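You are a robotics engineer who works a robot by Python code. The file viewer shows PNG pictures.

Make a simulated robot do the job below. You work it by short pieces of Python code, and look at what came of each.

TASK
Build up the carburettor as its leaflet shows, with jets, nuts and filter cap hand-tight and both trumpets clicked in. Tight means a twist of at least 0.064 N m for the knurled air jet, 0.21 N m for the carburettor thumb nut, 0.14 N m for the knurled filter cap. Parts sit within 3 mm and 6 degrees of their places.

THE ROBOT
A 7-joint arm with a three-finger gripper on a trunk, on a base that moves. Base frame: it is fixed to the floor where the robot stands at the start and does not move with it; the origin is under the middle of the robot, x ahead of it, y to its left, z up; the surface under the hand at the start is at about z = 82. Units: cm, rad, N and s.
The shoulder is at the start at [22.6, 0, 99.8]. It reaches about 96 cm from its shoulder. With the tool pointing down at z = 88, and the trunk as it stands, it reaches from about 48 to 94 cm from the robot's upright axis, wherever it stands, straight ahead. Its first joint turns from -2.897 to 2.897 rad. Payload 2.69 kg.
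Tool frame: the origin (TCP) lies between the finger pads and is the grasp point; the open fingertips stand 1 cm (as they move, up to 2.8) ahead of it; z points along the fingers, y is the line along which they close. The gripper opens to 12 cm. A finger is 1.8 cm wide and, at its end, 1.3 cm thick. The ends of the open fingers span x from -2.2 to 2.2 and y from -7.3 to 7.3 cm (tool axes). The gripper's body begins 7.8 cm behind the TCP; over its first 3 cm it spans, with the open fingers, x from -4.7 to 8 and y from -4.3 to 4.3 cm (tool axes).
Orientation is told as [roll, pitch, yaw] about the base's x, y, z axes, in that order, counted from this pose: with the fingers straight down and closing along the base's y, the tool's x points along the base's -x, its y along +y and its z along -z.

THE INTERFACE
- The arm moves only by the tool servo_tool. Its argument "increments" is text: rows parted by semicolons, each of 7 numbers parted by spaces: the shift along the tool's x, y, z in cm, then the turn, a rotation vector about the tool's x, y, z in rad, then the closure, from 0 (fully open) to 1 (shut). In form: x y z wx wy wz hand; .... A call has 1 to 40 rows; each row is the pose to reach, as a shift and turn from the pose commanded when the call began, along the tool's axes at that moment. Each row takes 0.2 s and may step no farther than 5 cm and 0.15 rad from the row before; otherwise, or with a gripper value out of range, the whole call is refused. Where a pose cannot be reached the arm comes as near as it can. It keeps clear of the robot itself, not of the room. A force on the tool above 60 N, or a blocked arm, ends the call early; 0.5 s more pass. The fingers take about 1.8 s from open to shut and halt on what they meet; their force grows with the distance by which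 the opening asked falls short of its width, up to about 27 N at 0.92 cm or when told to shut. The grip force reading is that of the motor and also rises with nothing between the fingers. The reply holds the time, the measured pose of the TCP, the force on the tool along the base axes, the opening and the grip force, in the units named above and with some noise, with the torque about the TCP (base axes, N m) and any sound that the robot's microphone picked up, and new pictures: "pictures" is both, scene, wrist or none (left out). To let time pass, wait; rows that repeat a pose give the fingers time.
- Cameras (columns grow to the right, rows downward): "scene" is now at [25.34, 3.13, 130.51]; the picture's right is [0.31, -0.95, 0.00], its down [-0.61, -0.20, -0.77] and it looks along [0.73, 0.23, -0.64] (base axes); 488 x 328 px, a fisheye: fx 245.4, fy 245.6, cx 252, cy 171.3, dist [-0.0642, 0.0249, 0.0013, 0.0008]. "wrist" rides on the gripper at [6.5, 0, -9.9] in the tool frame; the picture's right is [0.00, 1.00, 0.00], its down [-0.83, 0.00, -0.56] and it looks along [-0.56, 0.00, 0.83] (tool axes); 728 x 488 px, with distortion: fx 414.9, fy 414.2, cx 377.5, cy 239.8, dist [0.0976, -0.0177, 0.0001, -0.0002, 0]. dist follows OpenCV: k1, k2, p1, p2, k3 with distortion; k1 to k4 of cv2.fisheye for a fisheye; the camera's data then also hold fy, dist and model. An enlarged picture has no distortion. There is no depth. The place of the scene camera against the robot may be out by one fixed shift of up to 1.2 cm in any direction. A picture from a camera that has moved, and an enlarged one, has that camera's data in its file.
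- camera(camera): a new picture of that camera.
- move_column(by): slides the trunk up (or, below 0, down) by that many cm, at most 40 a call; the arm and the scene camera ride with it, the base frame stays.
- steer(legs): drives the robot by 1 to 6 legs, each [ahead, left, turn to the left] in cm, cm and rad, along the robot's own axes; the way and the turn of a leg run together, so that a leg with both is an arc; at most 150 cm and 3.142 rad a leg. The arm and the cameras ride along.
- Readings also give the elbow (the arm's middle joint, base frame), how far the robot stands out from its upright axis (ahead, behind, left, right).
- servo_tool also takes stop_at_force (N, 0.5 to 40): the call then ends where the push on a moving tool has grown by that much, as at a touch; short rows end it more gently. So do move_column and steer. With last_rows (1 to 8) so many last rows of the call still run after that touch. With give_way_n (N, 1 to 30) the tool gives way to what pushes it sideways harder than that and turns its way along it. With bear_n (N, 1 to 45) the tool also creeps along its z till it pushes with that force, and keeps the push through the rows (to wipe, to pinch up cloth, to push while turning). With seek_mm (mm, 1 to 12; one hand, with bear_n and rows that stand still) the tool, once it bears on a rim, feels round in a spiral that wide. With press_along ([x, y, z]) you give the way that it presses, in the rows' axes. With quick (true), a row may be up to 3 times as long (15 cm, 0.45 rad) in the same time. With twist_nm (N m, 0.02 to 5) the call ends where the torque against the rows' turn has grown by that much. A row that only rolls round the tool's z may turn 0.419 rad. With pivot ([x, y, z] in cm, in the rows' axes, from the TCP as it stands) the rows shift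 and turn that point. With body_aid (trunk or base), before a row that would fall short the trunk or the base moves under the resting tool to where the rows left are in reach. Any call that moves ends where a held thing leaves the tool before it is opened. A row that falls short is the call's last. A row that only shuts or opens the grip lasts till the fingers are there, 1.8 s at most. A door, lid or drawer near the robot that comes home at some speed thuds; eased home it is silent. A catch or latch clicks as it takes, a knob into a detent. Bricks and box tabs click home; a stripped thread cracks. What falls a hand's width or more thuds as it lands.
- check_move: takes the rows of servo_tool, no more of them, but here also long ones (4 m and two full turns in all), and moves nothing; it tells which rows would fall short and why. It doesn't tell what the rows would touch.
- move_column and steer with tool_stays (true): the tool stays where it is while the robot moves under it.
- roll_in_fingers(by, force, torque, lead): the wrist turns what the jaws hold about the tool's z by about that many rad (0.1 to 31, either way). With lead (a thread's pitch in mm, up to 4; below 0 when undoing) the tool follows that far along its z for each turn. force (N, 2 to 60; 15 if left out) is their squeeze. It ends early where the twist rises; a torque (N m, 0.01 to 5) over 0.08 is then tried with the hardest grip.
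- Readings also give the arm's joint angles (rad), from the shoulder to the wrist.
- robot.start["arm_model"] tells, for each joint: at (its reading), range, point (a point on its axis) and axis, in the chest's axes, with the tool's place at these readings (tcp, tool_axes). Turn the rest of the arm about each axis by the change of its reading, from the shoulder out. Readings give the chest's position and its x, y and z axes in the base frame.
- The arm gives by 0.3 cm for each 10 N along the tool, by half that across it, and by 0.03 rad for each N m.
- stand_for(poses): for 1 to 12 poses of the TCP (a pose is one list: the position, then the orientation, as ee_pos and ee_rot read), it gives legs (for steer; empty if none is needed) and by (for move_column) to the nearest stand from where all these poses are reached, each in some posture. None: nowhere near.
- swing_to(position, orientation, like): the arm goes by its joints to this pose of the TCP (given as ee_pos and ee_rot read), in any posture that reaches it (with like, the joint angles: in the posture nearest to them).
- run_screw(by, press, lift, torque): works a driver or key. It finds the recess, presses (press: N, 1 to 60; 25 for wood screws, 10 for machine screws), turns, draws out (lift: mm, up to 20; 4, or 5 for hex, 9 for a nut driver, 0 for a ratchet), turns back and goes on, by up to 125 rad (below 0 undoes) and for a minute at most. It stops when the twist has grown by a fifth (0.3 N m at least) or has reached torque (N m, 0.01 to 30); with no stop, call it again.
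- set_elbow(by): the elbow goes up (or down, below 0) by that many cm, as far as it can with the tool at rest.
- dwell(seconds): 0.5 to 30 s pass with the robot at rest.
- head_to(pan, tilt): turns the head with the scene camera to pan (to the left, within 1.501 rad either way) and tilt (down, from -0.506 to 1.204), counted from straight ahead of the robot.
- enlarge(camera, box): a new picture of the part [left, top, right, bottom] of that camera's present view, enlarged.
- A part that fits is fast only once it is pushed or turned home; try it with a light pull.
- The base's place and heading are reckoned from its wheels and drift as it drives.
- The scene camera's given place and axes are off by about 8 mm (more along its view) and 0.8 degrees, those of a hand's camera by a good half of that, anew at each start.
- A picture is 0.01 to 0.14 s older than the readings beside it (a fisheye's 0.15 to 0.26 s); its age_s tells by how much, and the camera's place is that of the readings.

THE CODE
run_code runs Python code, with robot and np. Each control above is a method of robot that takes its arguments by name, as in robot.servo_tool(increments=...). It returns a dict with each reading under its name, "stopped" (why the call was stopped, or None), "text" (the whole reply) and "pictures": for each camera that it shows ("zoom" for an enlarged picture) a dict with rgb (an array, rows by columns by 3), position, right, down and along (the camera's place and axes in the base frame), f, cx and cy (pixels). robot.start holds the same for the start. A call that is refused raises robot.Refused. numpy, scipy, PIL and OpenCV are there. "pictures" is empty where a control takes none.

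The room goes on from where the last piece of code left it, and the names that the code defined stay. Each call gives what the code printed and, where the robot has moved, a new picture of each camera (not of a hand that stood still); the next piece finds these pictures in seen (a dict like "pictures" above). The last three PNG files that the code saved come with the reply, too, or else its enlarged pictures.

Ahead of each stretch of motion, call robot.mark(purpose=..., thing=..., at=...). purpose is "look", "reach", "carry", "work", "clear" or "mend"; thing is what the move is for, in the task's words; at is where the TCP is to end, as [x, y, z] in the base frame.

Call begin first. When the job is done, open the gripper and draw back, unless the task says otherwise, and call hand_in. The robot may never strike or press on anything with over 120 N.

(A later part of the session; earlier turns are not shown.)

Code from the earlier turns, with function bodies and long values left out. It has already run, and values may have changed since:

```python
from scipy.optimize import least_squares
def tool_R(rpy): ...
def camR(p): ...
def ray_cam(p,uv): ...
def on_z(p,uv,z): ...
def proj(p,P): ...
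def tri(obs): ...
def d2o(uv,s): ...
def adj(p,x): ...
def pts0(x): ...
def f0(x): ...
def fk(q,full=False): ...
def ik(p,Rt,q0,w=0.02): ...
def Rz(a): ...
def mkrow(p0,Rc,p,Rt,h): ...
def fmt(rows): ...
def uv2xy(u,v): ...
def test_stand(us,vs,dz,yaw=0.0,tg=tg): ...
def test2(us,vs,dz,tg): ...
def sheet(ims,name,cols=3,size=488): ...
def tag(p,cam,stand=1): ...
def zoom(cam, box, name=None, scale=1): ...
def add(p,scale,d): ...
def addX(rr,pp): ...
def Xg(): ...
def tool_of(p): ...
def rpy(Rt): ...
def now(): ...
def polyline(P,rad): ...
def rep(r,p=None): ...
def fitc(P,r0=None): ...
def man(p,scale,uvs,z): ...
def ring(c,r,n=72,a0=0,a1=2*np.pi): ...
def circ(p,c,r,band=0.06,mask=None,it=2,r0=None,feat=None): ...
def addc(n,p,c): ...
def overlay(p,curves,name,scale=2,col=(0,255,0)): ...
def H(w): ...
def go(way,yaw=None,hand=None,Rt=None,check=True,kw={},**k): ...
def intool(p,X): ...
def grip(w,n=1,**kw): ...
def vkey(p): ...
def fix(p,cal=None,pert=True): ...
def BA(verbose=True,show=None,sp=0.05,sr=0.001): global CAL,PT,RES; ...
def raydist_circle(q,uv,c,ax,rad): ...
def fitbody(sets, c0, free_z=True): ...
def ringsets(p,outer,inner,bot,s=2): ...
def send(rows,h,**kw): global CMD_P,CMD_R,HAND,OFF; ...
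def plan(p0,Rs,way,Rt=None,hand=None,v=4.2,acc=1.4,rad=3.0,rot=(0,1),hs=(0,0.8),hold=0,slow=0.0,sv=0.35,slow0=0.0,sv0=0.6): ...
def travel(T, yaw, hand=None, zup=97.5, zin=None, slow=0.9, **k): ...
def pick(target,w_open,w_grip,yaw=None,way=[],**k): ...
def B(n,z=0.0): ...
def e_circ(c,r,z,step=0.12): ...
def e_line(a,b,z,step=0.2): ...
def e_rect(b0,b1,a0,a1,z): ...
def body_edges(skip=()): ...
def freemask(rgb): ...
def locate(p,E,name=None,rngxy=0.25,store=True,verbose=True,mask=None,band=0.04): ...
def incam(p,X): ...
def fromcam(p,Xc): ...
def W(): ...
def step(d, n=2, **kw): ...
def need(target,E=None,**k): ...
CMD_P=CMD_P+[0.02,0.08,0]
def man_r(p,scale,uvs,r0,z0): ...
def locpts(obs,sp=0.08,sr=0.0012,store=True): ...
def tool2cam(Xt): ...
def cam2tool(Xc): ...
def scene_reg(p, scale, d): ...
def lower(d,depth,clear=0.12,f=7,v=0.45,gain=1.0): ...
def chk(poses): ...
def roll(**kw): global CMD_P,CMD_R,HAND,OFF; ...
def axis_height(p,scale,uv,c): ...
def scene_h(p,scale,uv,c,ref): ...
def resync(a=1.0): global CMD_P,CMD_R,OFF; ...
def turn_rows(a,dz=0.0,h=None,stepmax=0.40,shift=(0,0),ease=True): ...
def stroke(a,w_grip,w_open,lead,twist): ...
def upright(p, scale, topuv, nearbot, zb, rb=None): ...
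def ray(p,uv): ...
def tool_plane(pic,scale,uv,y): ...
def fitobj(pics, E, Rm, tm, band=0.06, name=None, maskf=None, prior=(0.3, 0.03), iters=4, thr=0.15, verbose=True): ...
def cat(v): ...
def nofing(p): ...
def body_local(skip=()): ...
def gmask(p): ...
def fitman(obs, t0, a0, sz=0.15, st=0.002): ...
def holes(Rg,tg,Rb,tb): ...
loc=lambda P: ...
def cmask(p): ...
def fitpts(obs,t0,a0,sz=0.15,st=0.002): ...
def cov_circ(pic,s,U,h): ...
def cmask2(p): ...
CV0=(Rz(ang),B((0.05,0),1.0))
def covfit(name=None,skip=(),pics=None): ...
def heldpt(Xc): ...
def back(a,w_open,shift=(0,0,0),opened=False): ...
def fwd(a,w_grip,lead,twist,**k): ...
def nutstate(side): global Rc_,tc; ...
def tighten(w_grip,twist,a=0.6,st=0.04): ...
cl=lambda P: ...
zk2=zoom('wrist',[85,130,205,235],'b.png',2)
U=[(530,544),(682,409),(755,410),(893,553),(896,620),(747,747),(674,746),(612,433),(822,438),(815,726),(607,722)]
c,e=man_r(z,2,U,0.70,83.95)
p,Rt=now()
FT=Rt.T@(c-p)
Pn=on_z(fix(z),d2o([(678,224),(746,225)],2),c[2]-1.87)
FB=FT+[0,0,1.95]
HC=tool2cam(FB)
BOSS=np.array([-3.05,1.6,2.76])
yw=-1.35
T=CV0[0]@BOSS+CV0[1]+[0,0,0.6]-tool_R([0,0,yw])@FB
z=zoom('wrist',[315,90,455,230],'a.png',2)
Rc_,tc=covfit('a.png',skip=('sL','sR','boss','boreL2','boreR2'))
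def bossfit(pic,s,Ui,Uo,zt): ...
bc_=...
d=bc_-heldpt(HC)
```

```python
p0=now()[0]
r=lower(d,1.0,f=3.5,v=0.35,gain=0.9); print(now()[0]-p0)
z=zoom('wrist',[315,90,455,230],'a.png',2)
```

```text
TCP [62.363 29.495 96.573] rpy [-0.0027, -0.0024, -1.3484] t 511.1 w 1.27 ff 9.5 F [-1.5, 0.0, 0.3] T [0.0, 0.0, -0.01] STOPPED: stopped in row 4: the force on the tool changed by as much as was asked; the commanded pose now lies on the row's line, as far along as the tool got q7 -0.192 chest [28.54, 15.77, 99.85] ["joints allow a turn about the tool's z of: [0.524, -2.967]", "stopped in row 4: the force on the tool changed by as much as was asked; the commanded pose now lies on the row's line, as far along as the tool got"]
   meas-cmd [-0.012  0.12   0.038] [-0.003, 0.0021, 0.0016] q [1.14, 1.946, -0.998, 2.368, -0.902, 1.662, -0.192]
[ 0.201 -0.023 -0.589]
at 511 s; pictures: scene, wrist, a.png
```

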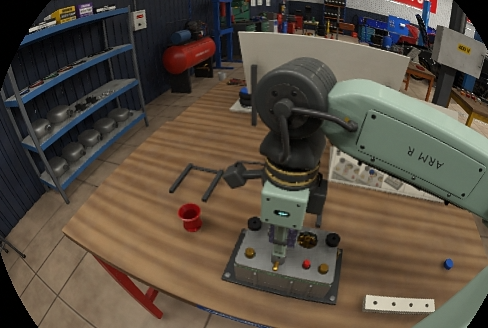

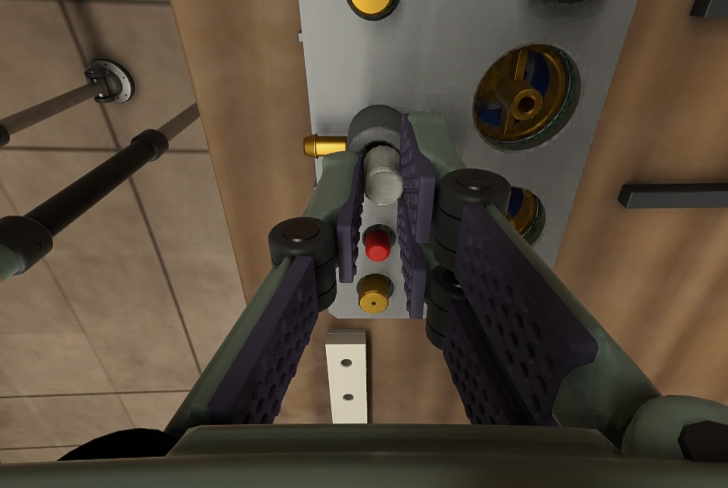

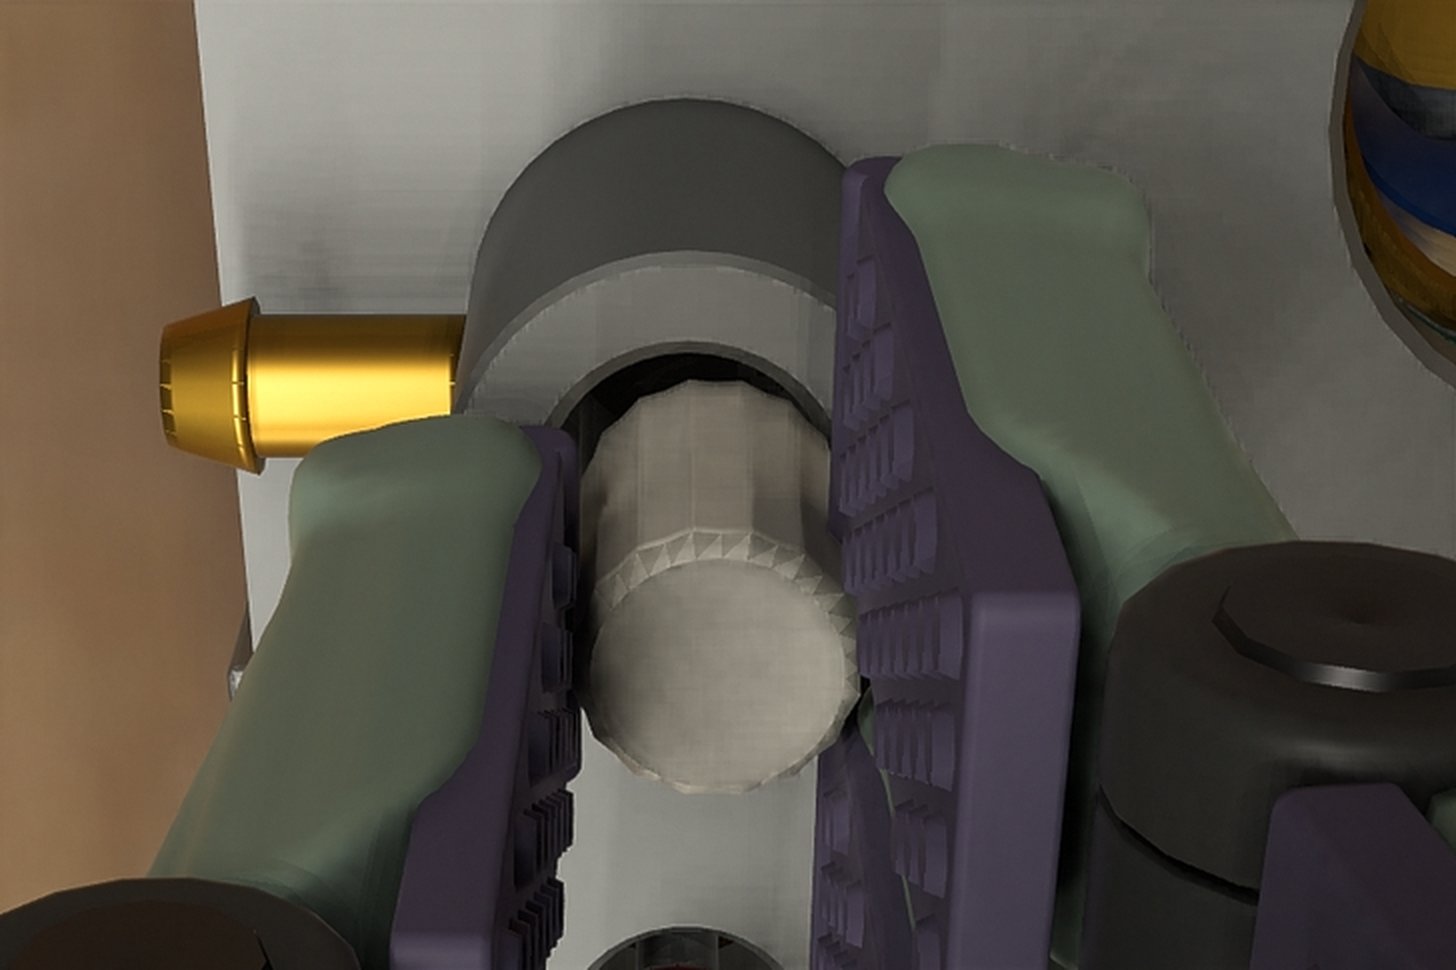

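```python
Rc_,tc=covfit(skip=('sL','sR','boss','boreL2','boreR2'))
bc_=bossfit(z,2,[(568,418),(600,382),(645,359),(695,353),(750,363),(805,398)],[(548,420),(585,375),(640,347),(695,340),(760,354),(825,400)],tc[2]+2.76)
d=bc_-heldpt(HC); print('need',d,Rc_@BOSS+tc); p0=now()[0]
l=np.r_[d[:2],0]
r=go([CMD_P+l+[0,0,0.04],CMD_P+l+[0,0,d[2]-1.0]],v=0.3,acc=0.3,rad=0.02,slow0=0.3,sv0=0.09,kw=dict(stop_at_force=3.5)); print(now()[0]-p0)
z=zoom('wrist',[315,90,455,230],'a.png',2)
```

```text
fit t [65.544 28.779 89.878] rpy [-0.0003, 0.0027, 0.2339] {'boreR': (2, 0.038), 'boreL': (52, 0.01), 'pump': (1, 0.023), 'jetR': (63, 0.015), 'jetL': (21, 0.012), 'front': (26, 0.003), 'rear': (51, 0.006), 'right': (18, 0.004)}
boss [62.239 29.619] [ 0.    0.   -0.   -0.01 -0.    0.02  0.    0.01  0.   -0.01 -0.01  0.01]
need [-0.084 -0.038 -0.091] [62.213 29.631 92.646]
TCP [62.339 29.521 95.557] rpy [-0.002, -0.003, -1.3488] t 512.7 w 1.27 ff 10.0 F [-0.1, 0.0, 2.6] T [0.03, 0.04, 0.02] q7 -0.183 chest [28.54, 15.77, 99.85] ["joints allow a turn about the tool's z of: [0.524, -2.967]"]
   meas-cmd [0.047 0.183 0.113] [-0.0034, 0.0012, 0.0012] q [1.14, 1.936, -1.019, 2.391, -0.923, 1.646, -0.183]
[-0.024  0.025 -1.016]
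at 513 s; pictures: scene, wrist, a.png
```

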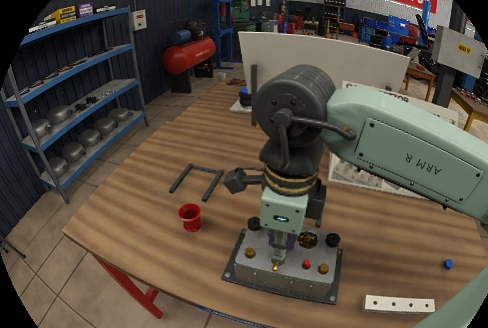

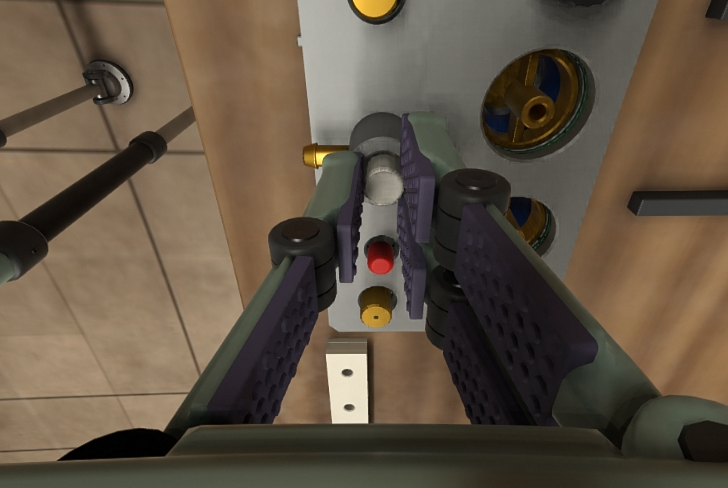

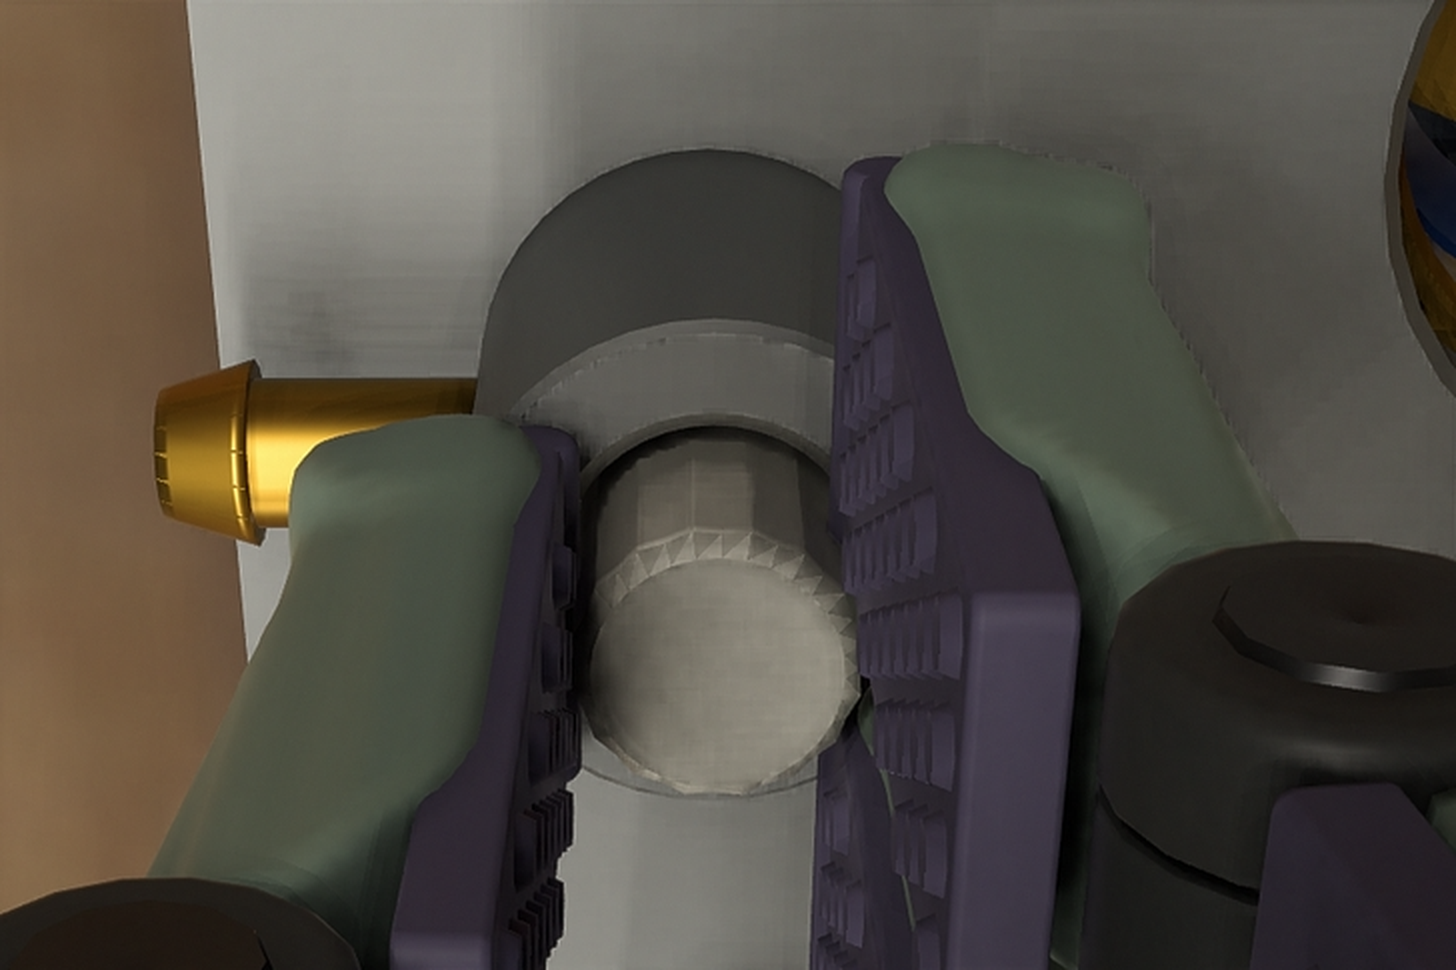

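```python
robot.mark(purpose='clear',thing='white filter',at=[62.3,29.5,95.6])
r=grip(2.4,2)
z=zoom('wrist',[315,90,455,230],'a.png',2)
print(upright(zk2,2,[(363,490),(400,378),(490,318),(600,304),(740,334),(860,412),(960,535),(990,660),(950,770),(860,824),(750,838)],(960,268),82.6,rb=1.4))
print(man(zk2,2,[(363,490),(400,378),(490,318),(600,304),(740,334),(860,412),(960,535),(990,660),(950,770),(860,824),(750,838)],83.75))
Pt_=on_z(fix(zk2),d2o([(570,272),(660,278),(750,304),(835,350),(912,409),(970,481),(1006,556),(1021,632),(353,443),(377,378),(423,323),(940,801),(878,833),(804,846)],2),83.65); print(fitc(Pt_))
print(axis_height(zk2,2,(852,207),Pt_[2]))
```

```text
TCP [62.335 29.513 95.524] rpy [-0.002, -0.0027, -1.3492] t 513.7 w 2.30 ff 0.4 F [1.2, -0.5, 2.7] T [0.02, 0.02, 0.01] q7 -0.183 chest [28.53, 15.77, 99.85] ['mean force: [0.16, -0.03, 2.98]', "joints allow a turn about the tool's z of: [0.524, -2.967]"]
   meas-cmd [0.043 0.176 0.081] [-0.0031, 0.0014, 0.0008] q [1.141, 1.936, -1.019, 2.391, -0.923, 1.644, -0.183]
(array([ 81.797, -11.53 ,  83.72 ]), np.float64(1.286572832903275))
(array([ 81.812, -11.51 ,  83.75 ]), np.float64(1.2840116944725957), np.float64(0.0034806914437546244))
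(array([ 81.814, -11.511]), np.float64(1.380854183615481), np.float64(0.003188858742037448))
(np.float64(82.62390699677894), array([-0.009,  0.008]))
at 514 s; pictures: scene, wrist, a.png
```

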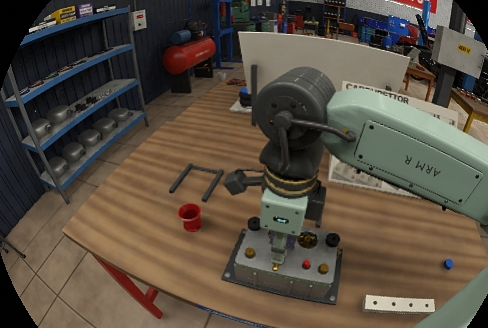

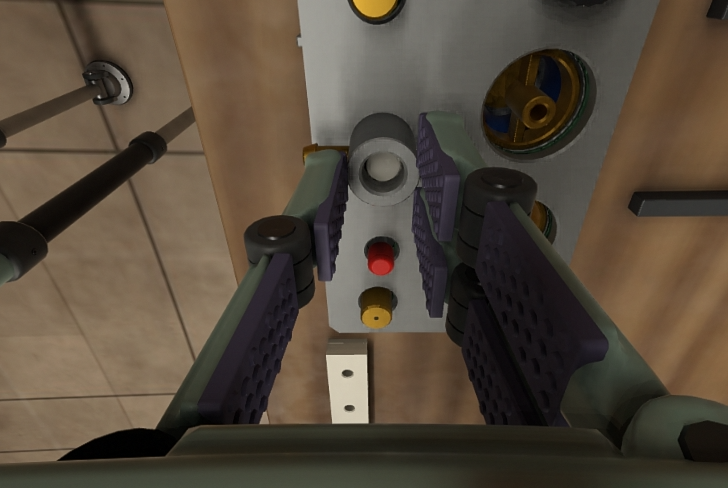

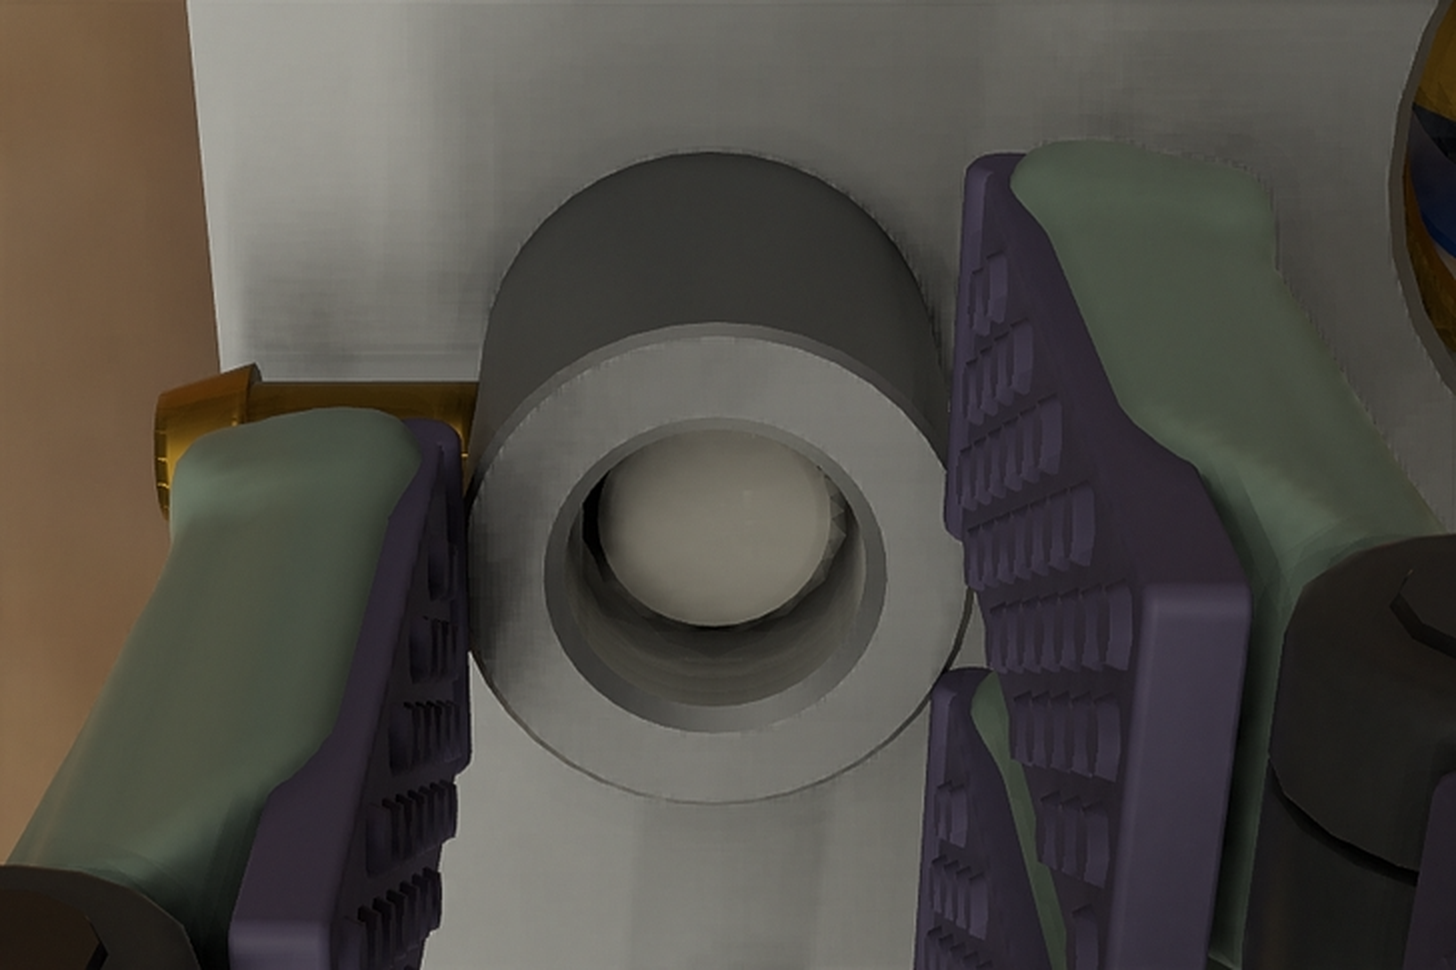

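```python
T=np.array([81.81,-11.51,88.0])-tool_R([0,0,-0.75])@np.array([0.12,0.02,0])
robot.mark(purpose='reach',thing='blue filter cap',at=[float(T[0]),float(T[1]),85.6])
r=travel(T,-0.75,hand=H(4.0),zup=98.5,zin=96.0,slow0=0.8,rad=2.5,hs=(0.2,0.7))
z=zoom('wrist',[300,70,460,200],'a.png',2)
```

```text
TCP [ 81.918 -11.52   88.039] rpy [-0.0043, -0.0018, -0.7484] t 517.8 w 3.94 ff 0.2 F [-0.1, 0.1, -0.7] T [0.0, 0.0, 0.0] q7 -2.157 chest [28.48, 15.74, 99.68] ["joints allow a turn about the tool's z of: [2.443, -0.873]"]
   meas-cmd [0.033 0.086 0.039] [-0.0044, 0.0016, 0.0016] q [1.667, 1.773, -1.452, 1.651, -1.361, 1.672, -2.157]
at 518 s; pictures: scene, wrist, a.png
```

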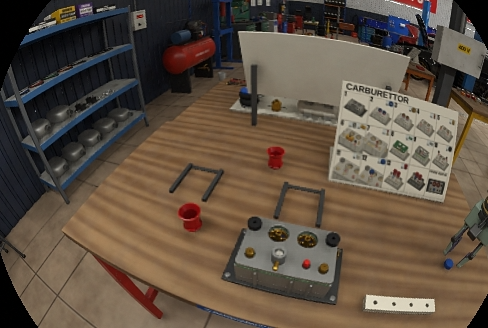

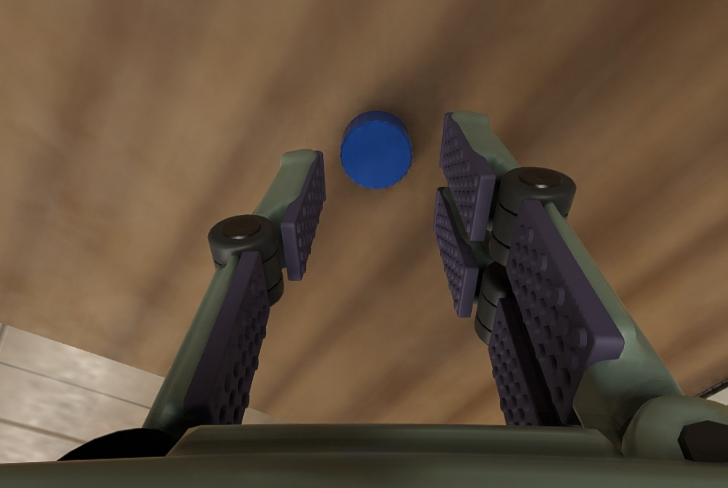

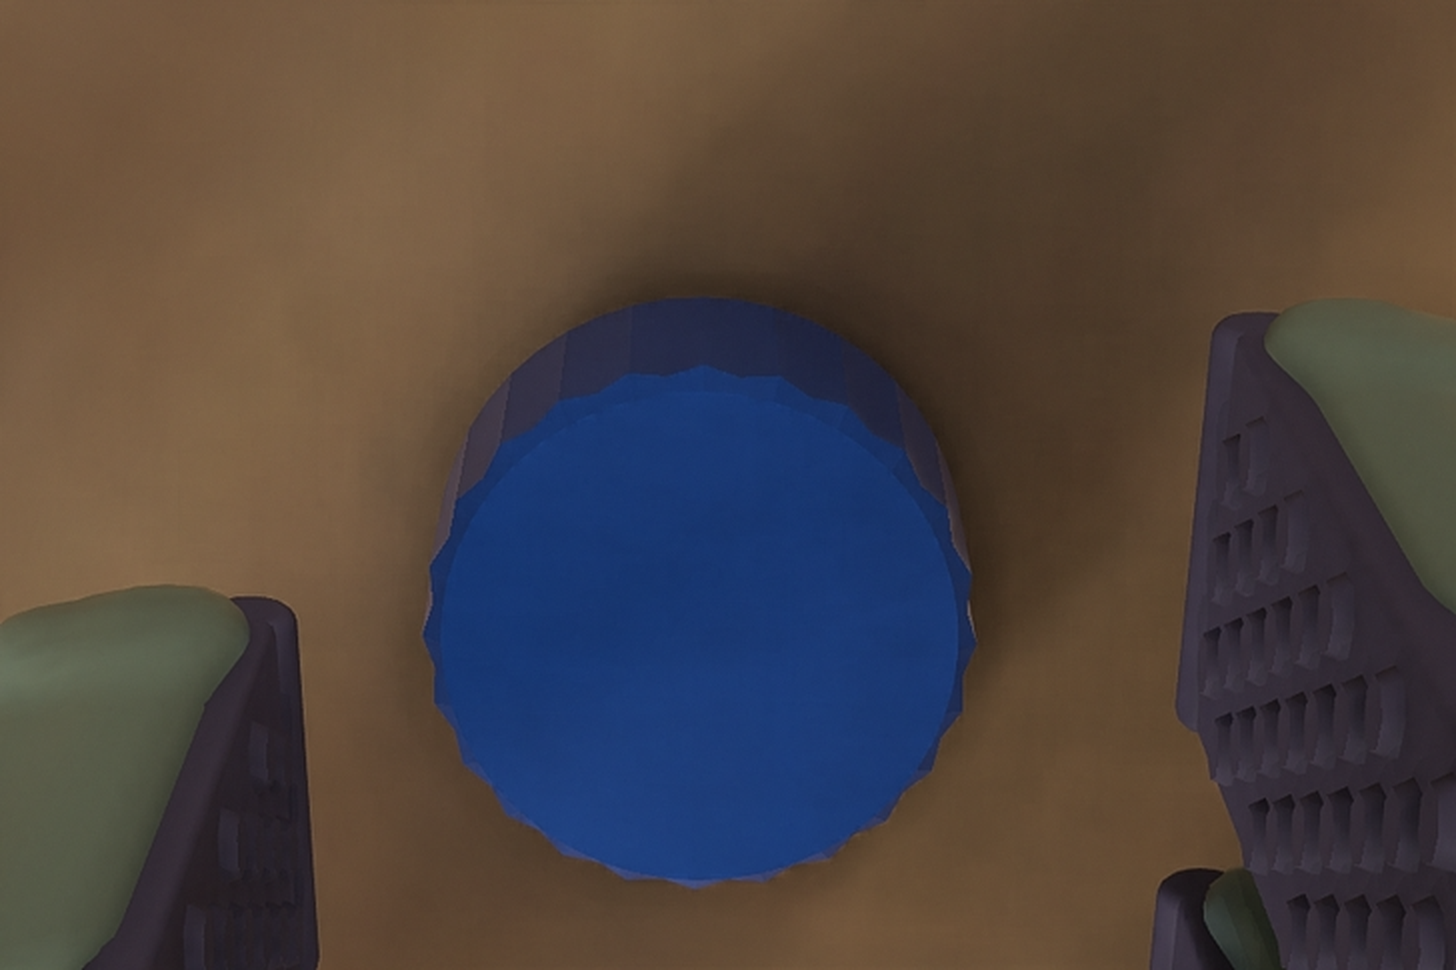

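```python
U=[(423,635),(702,365),(976,641),(697,889),(930,771),(465,765),(497,446),(904,451),(557,402),(846,404)]
for zz in (83.5,83.6,83.7): print(man(z,2,U,zz))
c,e=man_r(z,2,U,1.381,83.6); print(c,e)
c=man(z,2,U,83.62)[0]
p,Rt=now(); d=c-Rt@np.array([0.12,0.02,1.92])-p; print(d)
r=pick(CMD_P+d,3.9,2.1,way=[CMD_P+[d[0],d[1],-0.8]])
z=zoom('wrist',[300,110,460,260],'a.png',2); zk=zoom('scene',[433,249,463,279],'b.png',2)
```

```text
(array([ 81.665, -11.605,  83.5  ]), np.float64(1.3910324723941254), np.float64(0.002265988355636739))
(array([ 81.635, -11.577,  83.6  ]), np.float64(1.3817245305665058), np.float64(0.0022524316683004697))
(array([ 81.605, -11.55 ,  83.7  ]), np.float64(1.372416563451715), np.float64(0.0022388449358008433))
[ 81.633 -11.575  83.608] 0.0022513751860203657
[-0.211 -0.139 -2.498]
TCP [ 81.69  -11.594  85.537] rpy [-0.0033, -0.0015, -0.7491] t 519.6 w 2.72 ff 17.3 F [-0.8, -0.5, 0.2] T [0.0, -0.01, 0.01] q7 -2.152 chest [28.48, 15.74, 99.68] ['mean force: [-0.08, -0.26, 0.04]', "joints allow a turn about the tool's z of: [3.142, -0.873]"]
   meas-cmd [0.017 0.152 0.035] [-0.0034, 0.0011, 0.0009] q [1.677, 1.74, -1.484, 1.677, -1.393, 1.639, -2.152]
at 520 s; pictures: scene, wrist, a.png, b.png
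```

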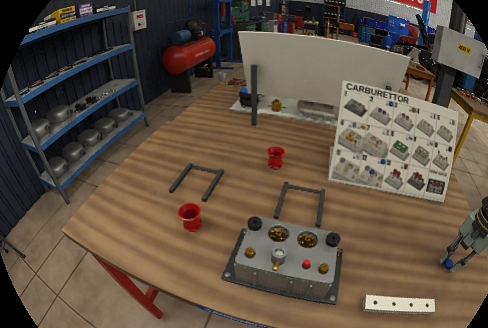

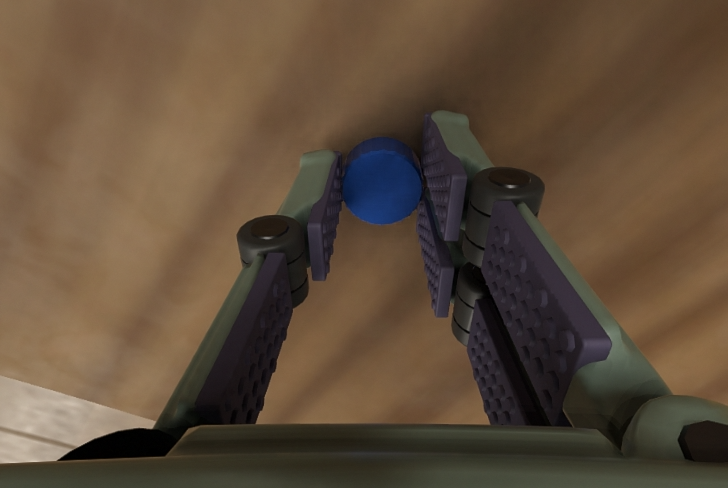

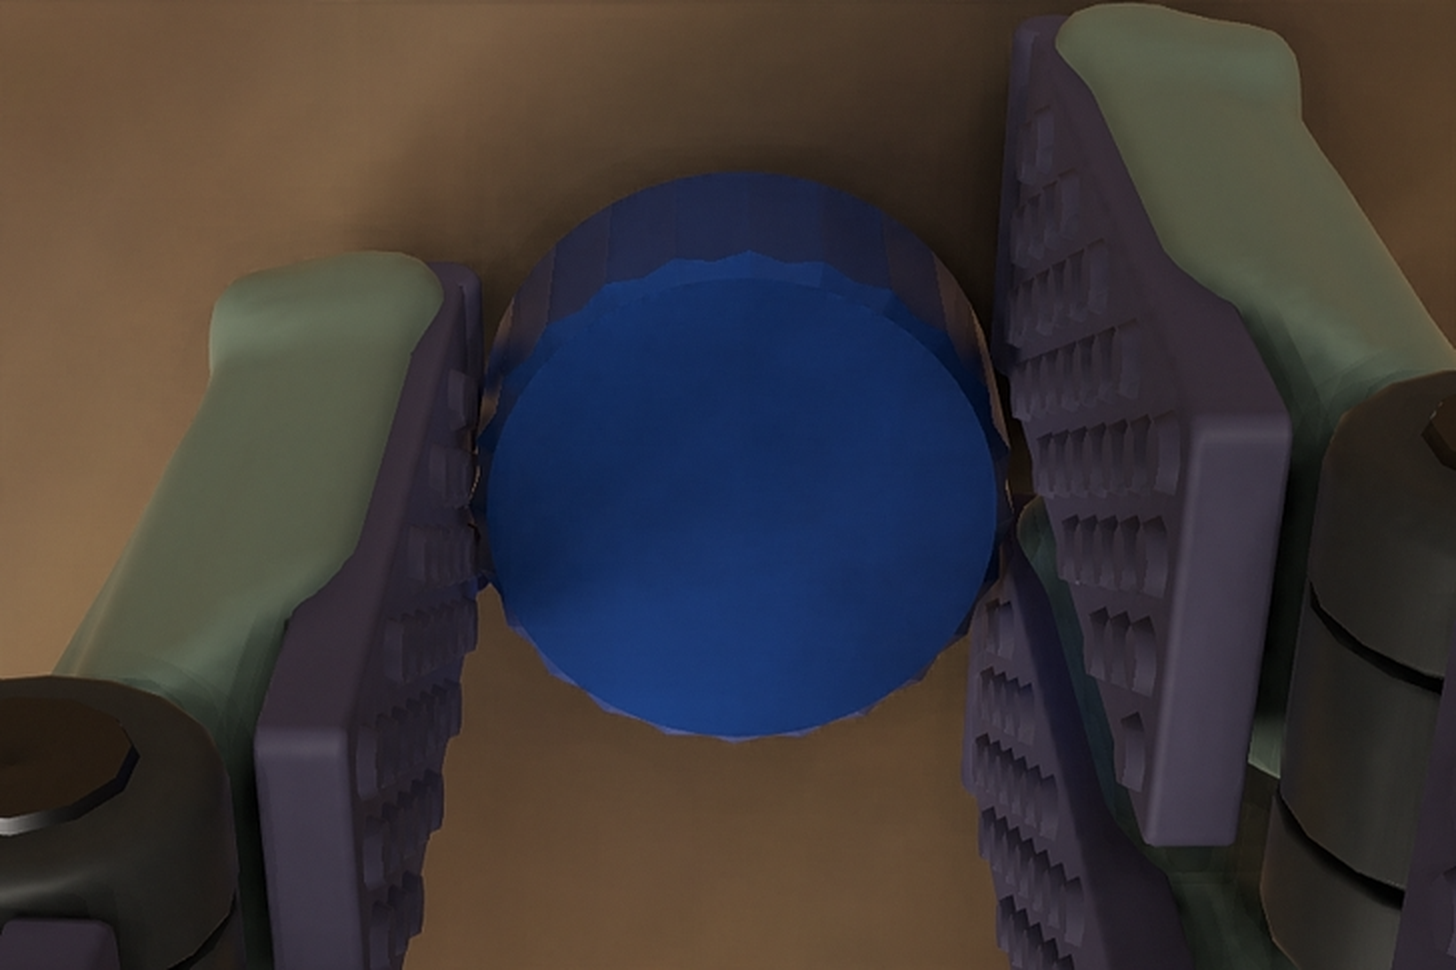

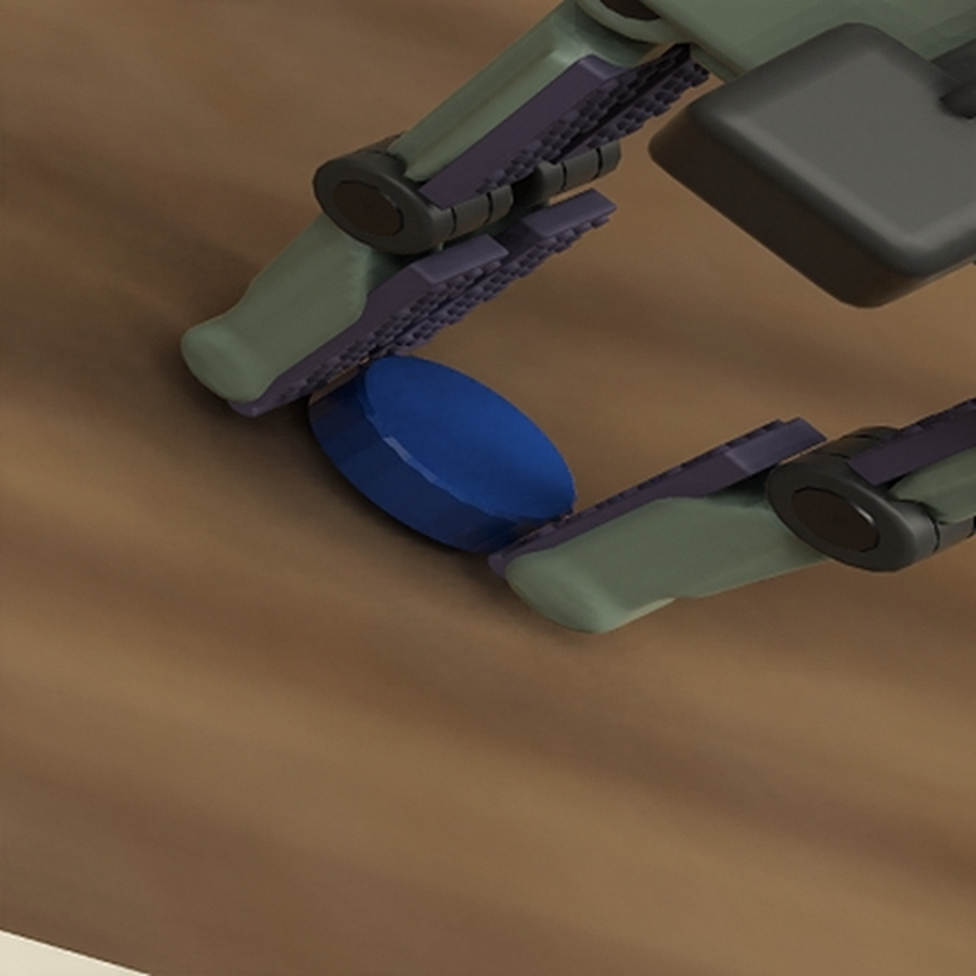

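```python
U=[(469,511),(749,251),(1014,520),(735,742),(964,636),(514,627),(547,327),(946,336),(674,260),(823,263)]
c,e=man_r(z,2,U,1.381,83.6); p,Rt=now(); print(Rt.T@(c-p),e)
KT=Rt.T@(man(z,2,U,p[2]-1.90)[0]-p); print(KT)
KB=KT+[0,0,1.63]; HC=tool2cam(KB); yw=1.05
T=CV0[0]@BOSS+CV0[1]+[0,0,0.6]-tool_R([0,0,yw])@KB; print(T)
robot.mark(purpose='carry',thing='blue filter cap',at=[float(T[0]),float(T[1]),96.0])
r=travel(T,yw,zup=99.0,zin=99.0,slow0=0.8,rad=3,rot=(0.15,0.88))
FMASK=[[(335,140),(430,135),(430,108),(470,108),(545,170),(700,430),(450,430),(415,230),(335,230),(300,430),(150,430),(235,220),(295,148)]]
Rc_,tc=covfit('a.png',skip=('sL','sR','boss','boreL2','boreR2'))
d=Rc_@BOSS+tc-heldpt(HC); print('need',d)
z=zoom('wrist',[305,80,465,230],'b.png',2); zc=zoom('scene',[255,225,305,275],'c.png',2)
```

```text
[ 0.033 -0.025  1.968] 0.0034603537986562793
[ 0.067 -0.027  1.9  ]
[62.327 29.695 96.807]
TCP [62.402 30.032 96.78 ] rpy [-0.0036, 0.001, 1.047] t 525.6 w 2.72 ff 16.8 F [0.4, -0.5, -0.4] T [-0.02, 0.02, 0.01] q7 -2.567 chest [28.5, 15.64, 99.71] ["joints allow a turn about the tool's z of: [0.698, -0.524]"]
   meas-cmd [ 0.075  0.337 -0.027] [-0.0027, -0.0027, -0.003] q [1.115, 1.93, -0.993, 2.361, -0.909, 1.682, -2.567]
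fit t [65.671 28.76  89.768] rpy [-0.0023, -0.0041, 0.2316] {'boreR': (58, 0.019), 'boreL': (14, 0.004), 'pump': (2, 0.024), 'front': (22, 0.006), 'rear': (53, 0.002), 'left': (5, 0.056)}
need [-0.079 -0.331 -0.739]
at 526 s; pictures: scene, wrist, a.png, b.png, c.png
```

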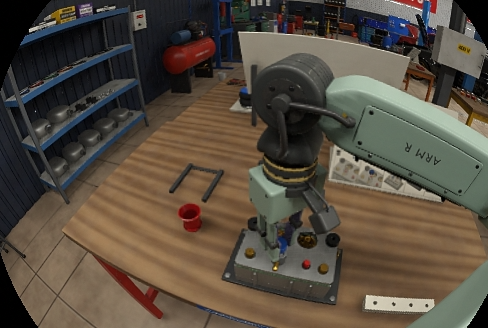

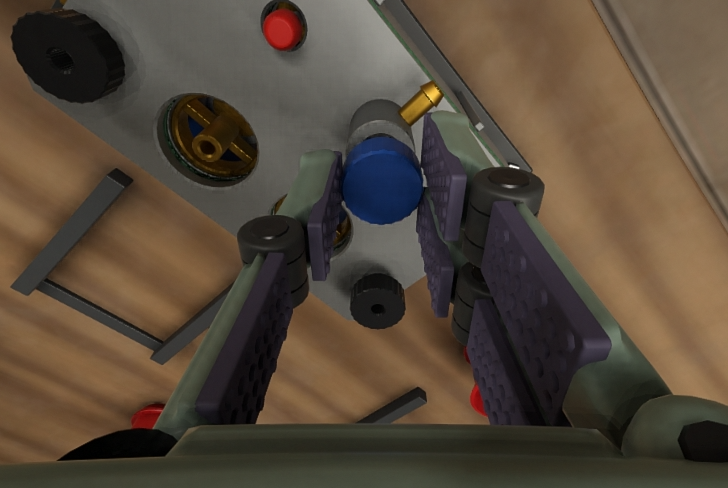

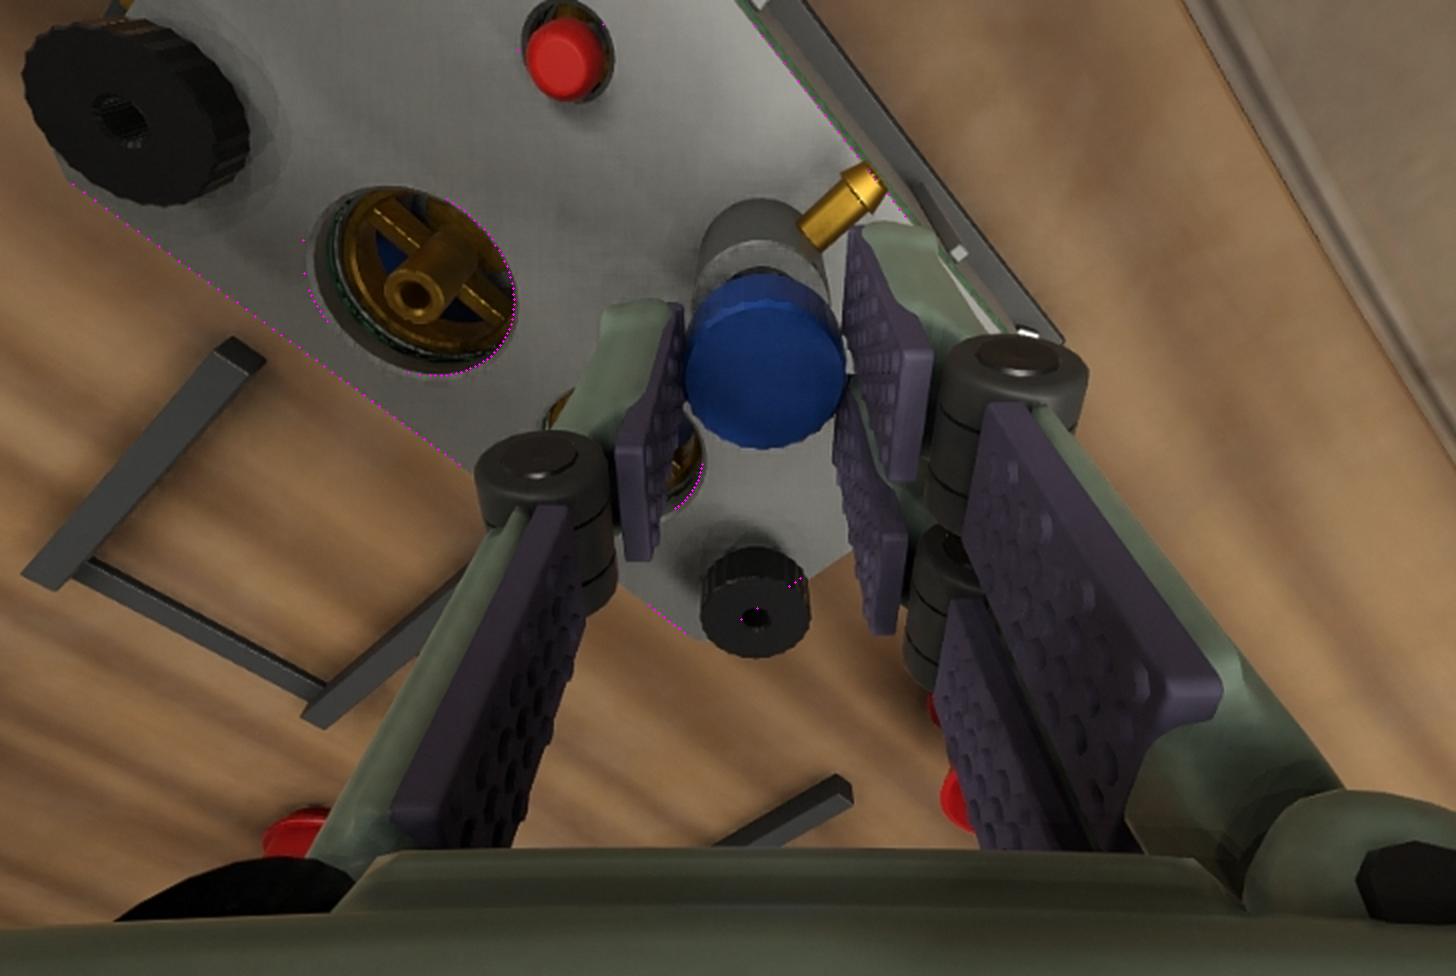

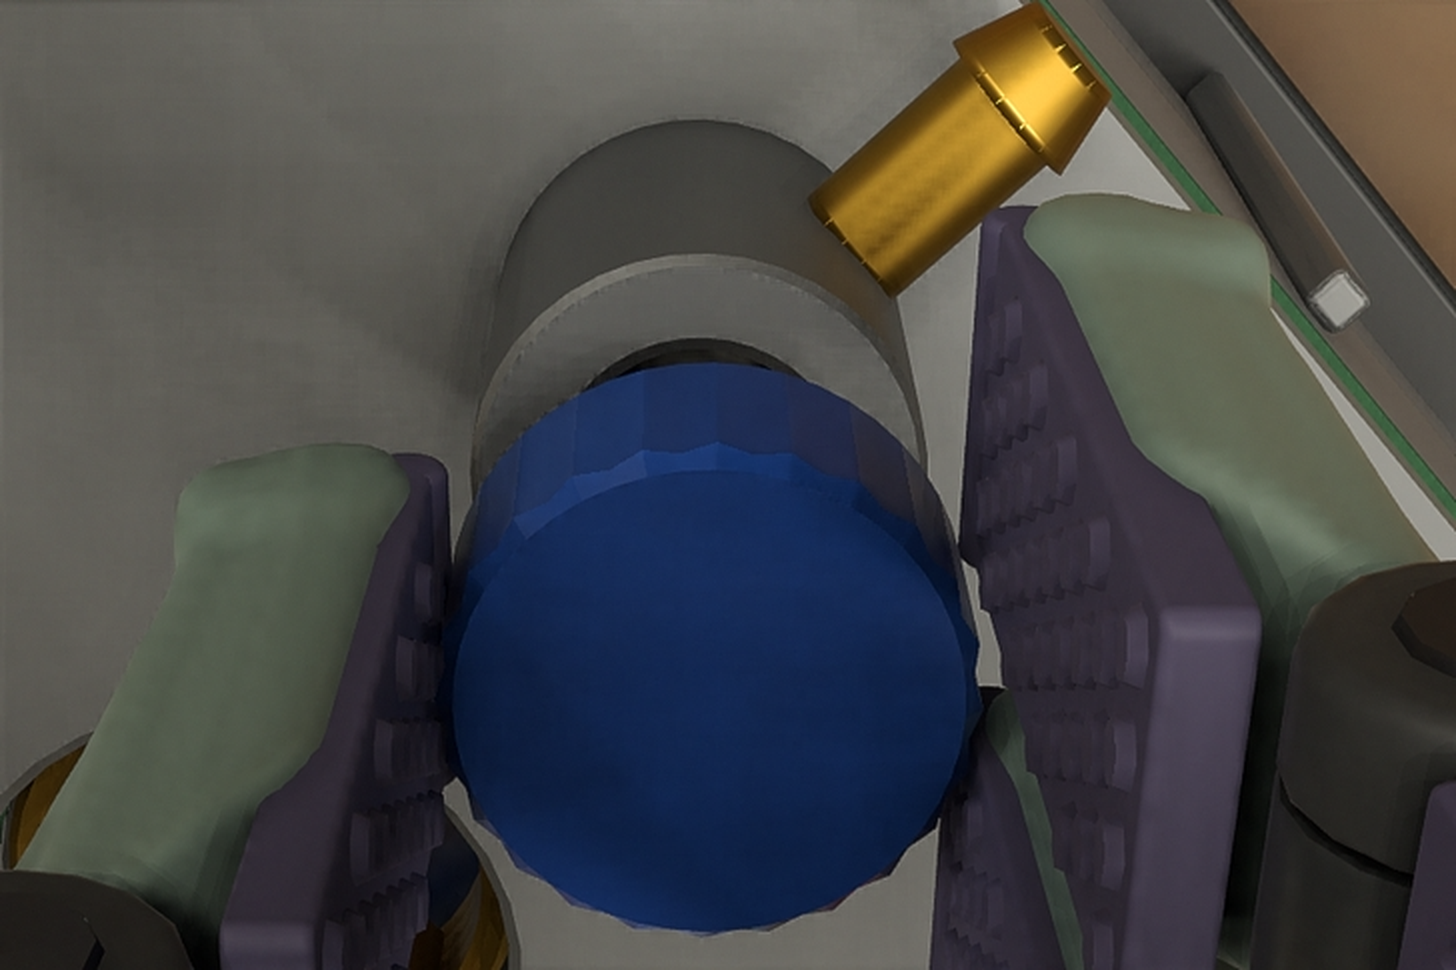

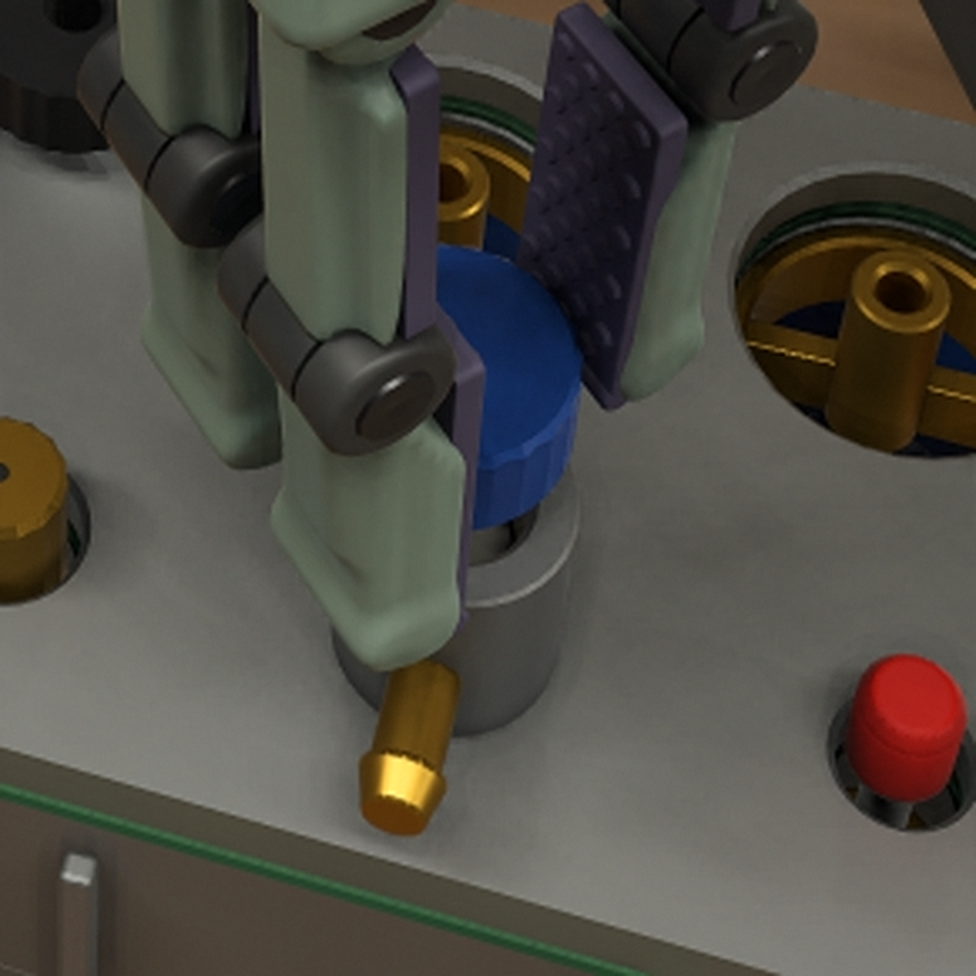

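```python
def bossouter(pic,s,U,zt):
    P=on_z(fix(pic,pert=False),d2o(U,s),zt-0.06); sol=least_squares(lambda c:np.linalg.norm(P[:,:2]-c,axis=1)-1.33,B((-3,1.6))[:2]); print('boss',sol.x,sol.fun.round(2)); return np.r_[sol.x,zt]
bc_=bossouter(z,2,[(475,420),(515,335),(590,280),(700,254),(800,277),(870,335),(915,410)],tc[2]+2.76)
print('by cover',Rc_@BOSS+tc,'base near',np.linalg.norm(on_z(fix(z,pert=False),d2o((695,119),2),tc[2])[:2]-bc_[:2]))
d=bc_-heldpt(HC); print('need',d)
l=np.r_[d[:2]*0.9,0]
r=go([CMD_P+l+[0,0,-0.2],CMD_P+l+[0,0,d[2]+0.17]],v=0.3,acc=0.3,rad=0.05,kw=dict(stop_at_force=4))
Rc_,tc=covfit(skip=('sL','sR','boss','boreL2','boreR2'))
d=Rc_@BOSS+tc-heldpt(HC); print('need',d)
z=zoom('wrist',[305,80,465,230],'b.png',2); zc=zoom('scene',[255,225,305,275],'c.png',2)
```

```text
boss [62.358 29.769] [-0.02  0.01 -0.    0.01  0.01 -0.02 -0.01]
by cover [62.322 29.62  92.512] base near 1.3453434807610047
need [-0.043 -0.182 -0.722]
TCP [62.149 29.928 96.268] rpy [-0.0054, 0.0013, 1.0463] t 526.7 w 2.72 ff 17.4 F [-0.1, 0.7, 0.5] T [-0.01, -0.03, 0.02] q7 -2.564 chest [28.49, 15.64, 99.72] ["joints allow a turn about the tool's z of: [0.698, -0.524]"]
   meas-cmd [-0.14   0.397  0.013] [-0.0038, -0.004, -0.0037] q [1.117, 1.923, -1.0, 2.375, -0.918, 1.676, -2.564]
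fit t [65.526 28.819 89.876] rpy [-0.0032, 0.0086, 0.2302] {'boreR': (67, 0.008), 'boreL': (7, 0.04), 'pump': (16, 0.006), 'front': (22, 0.007), 'rear': (52, 0.003), 'right': (3, 0.016), 'left': (12, 0.009)}
need [ 0.06  -0.148 -0.081]
at 527 s; pictures: scene, wrist, b.png, c.png
```

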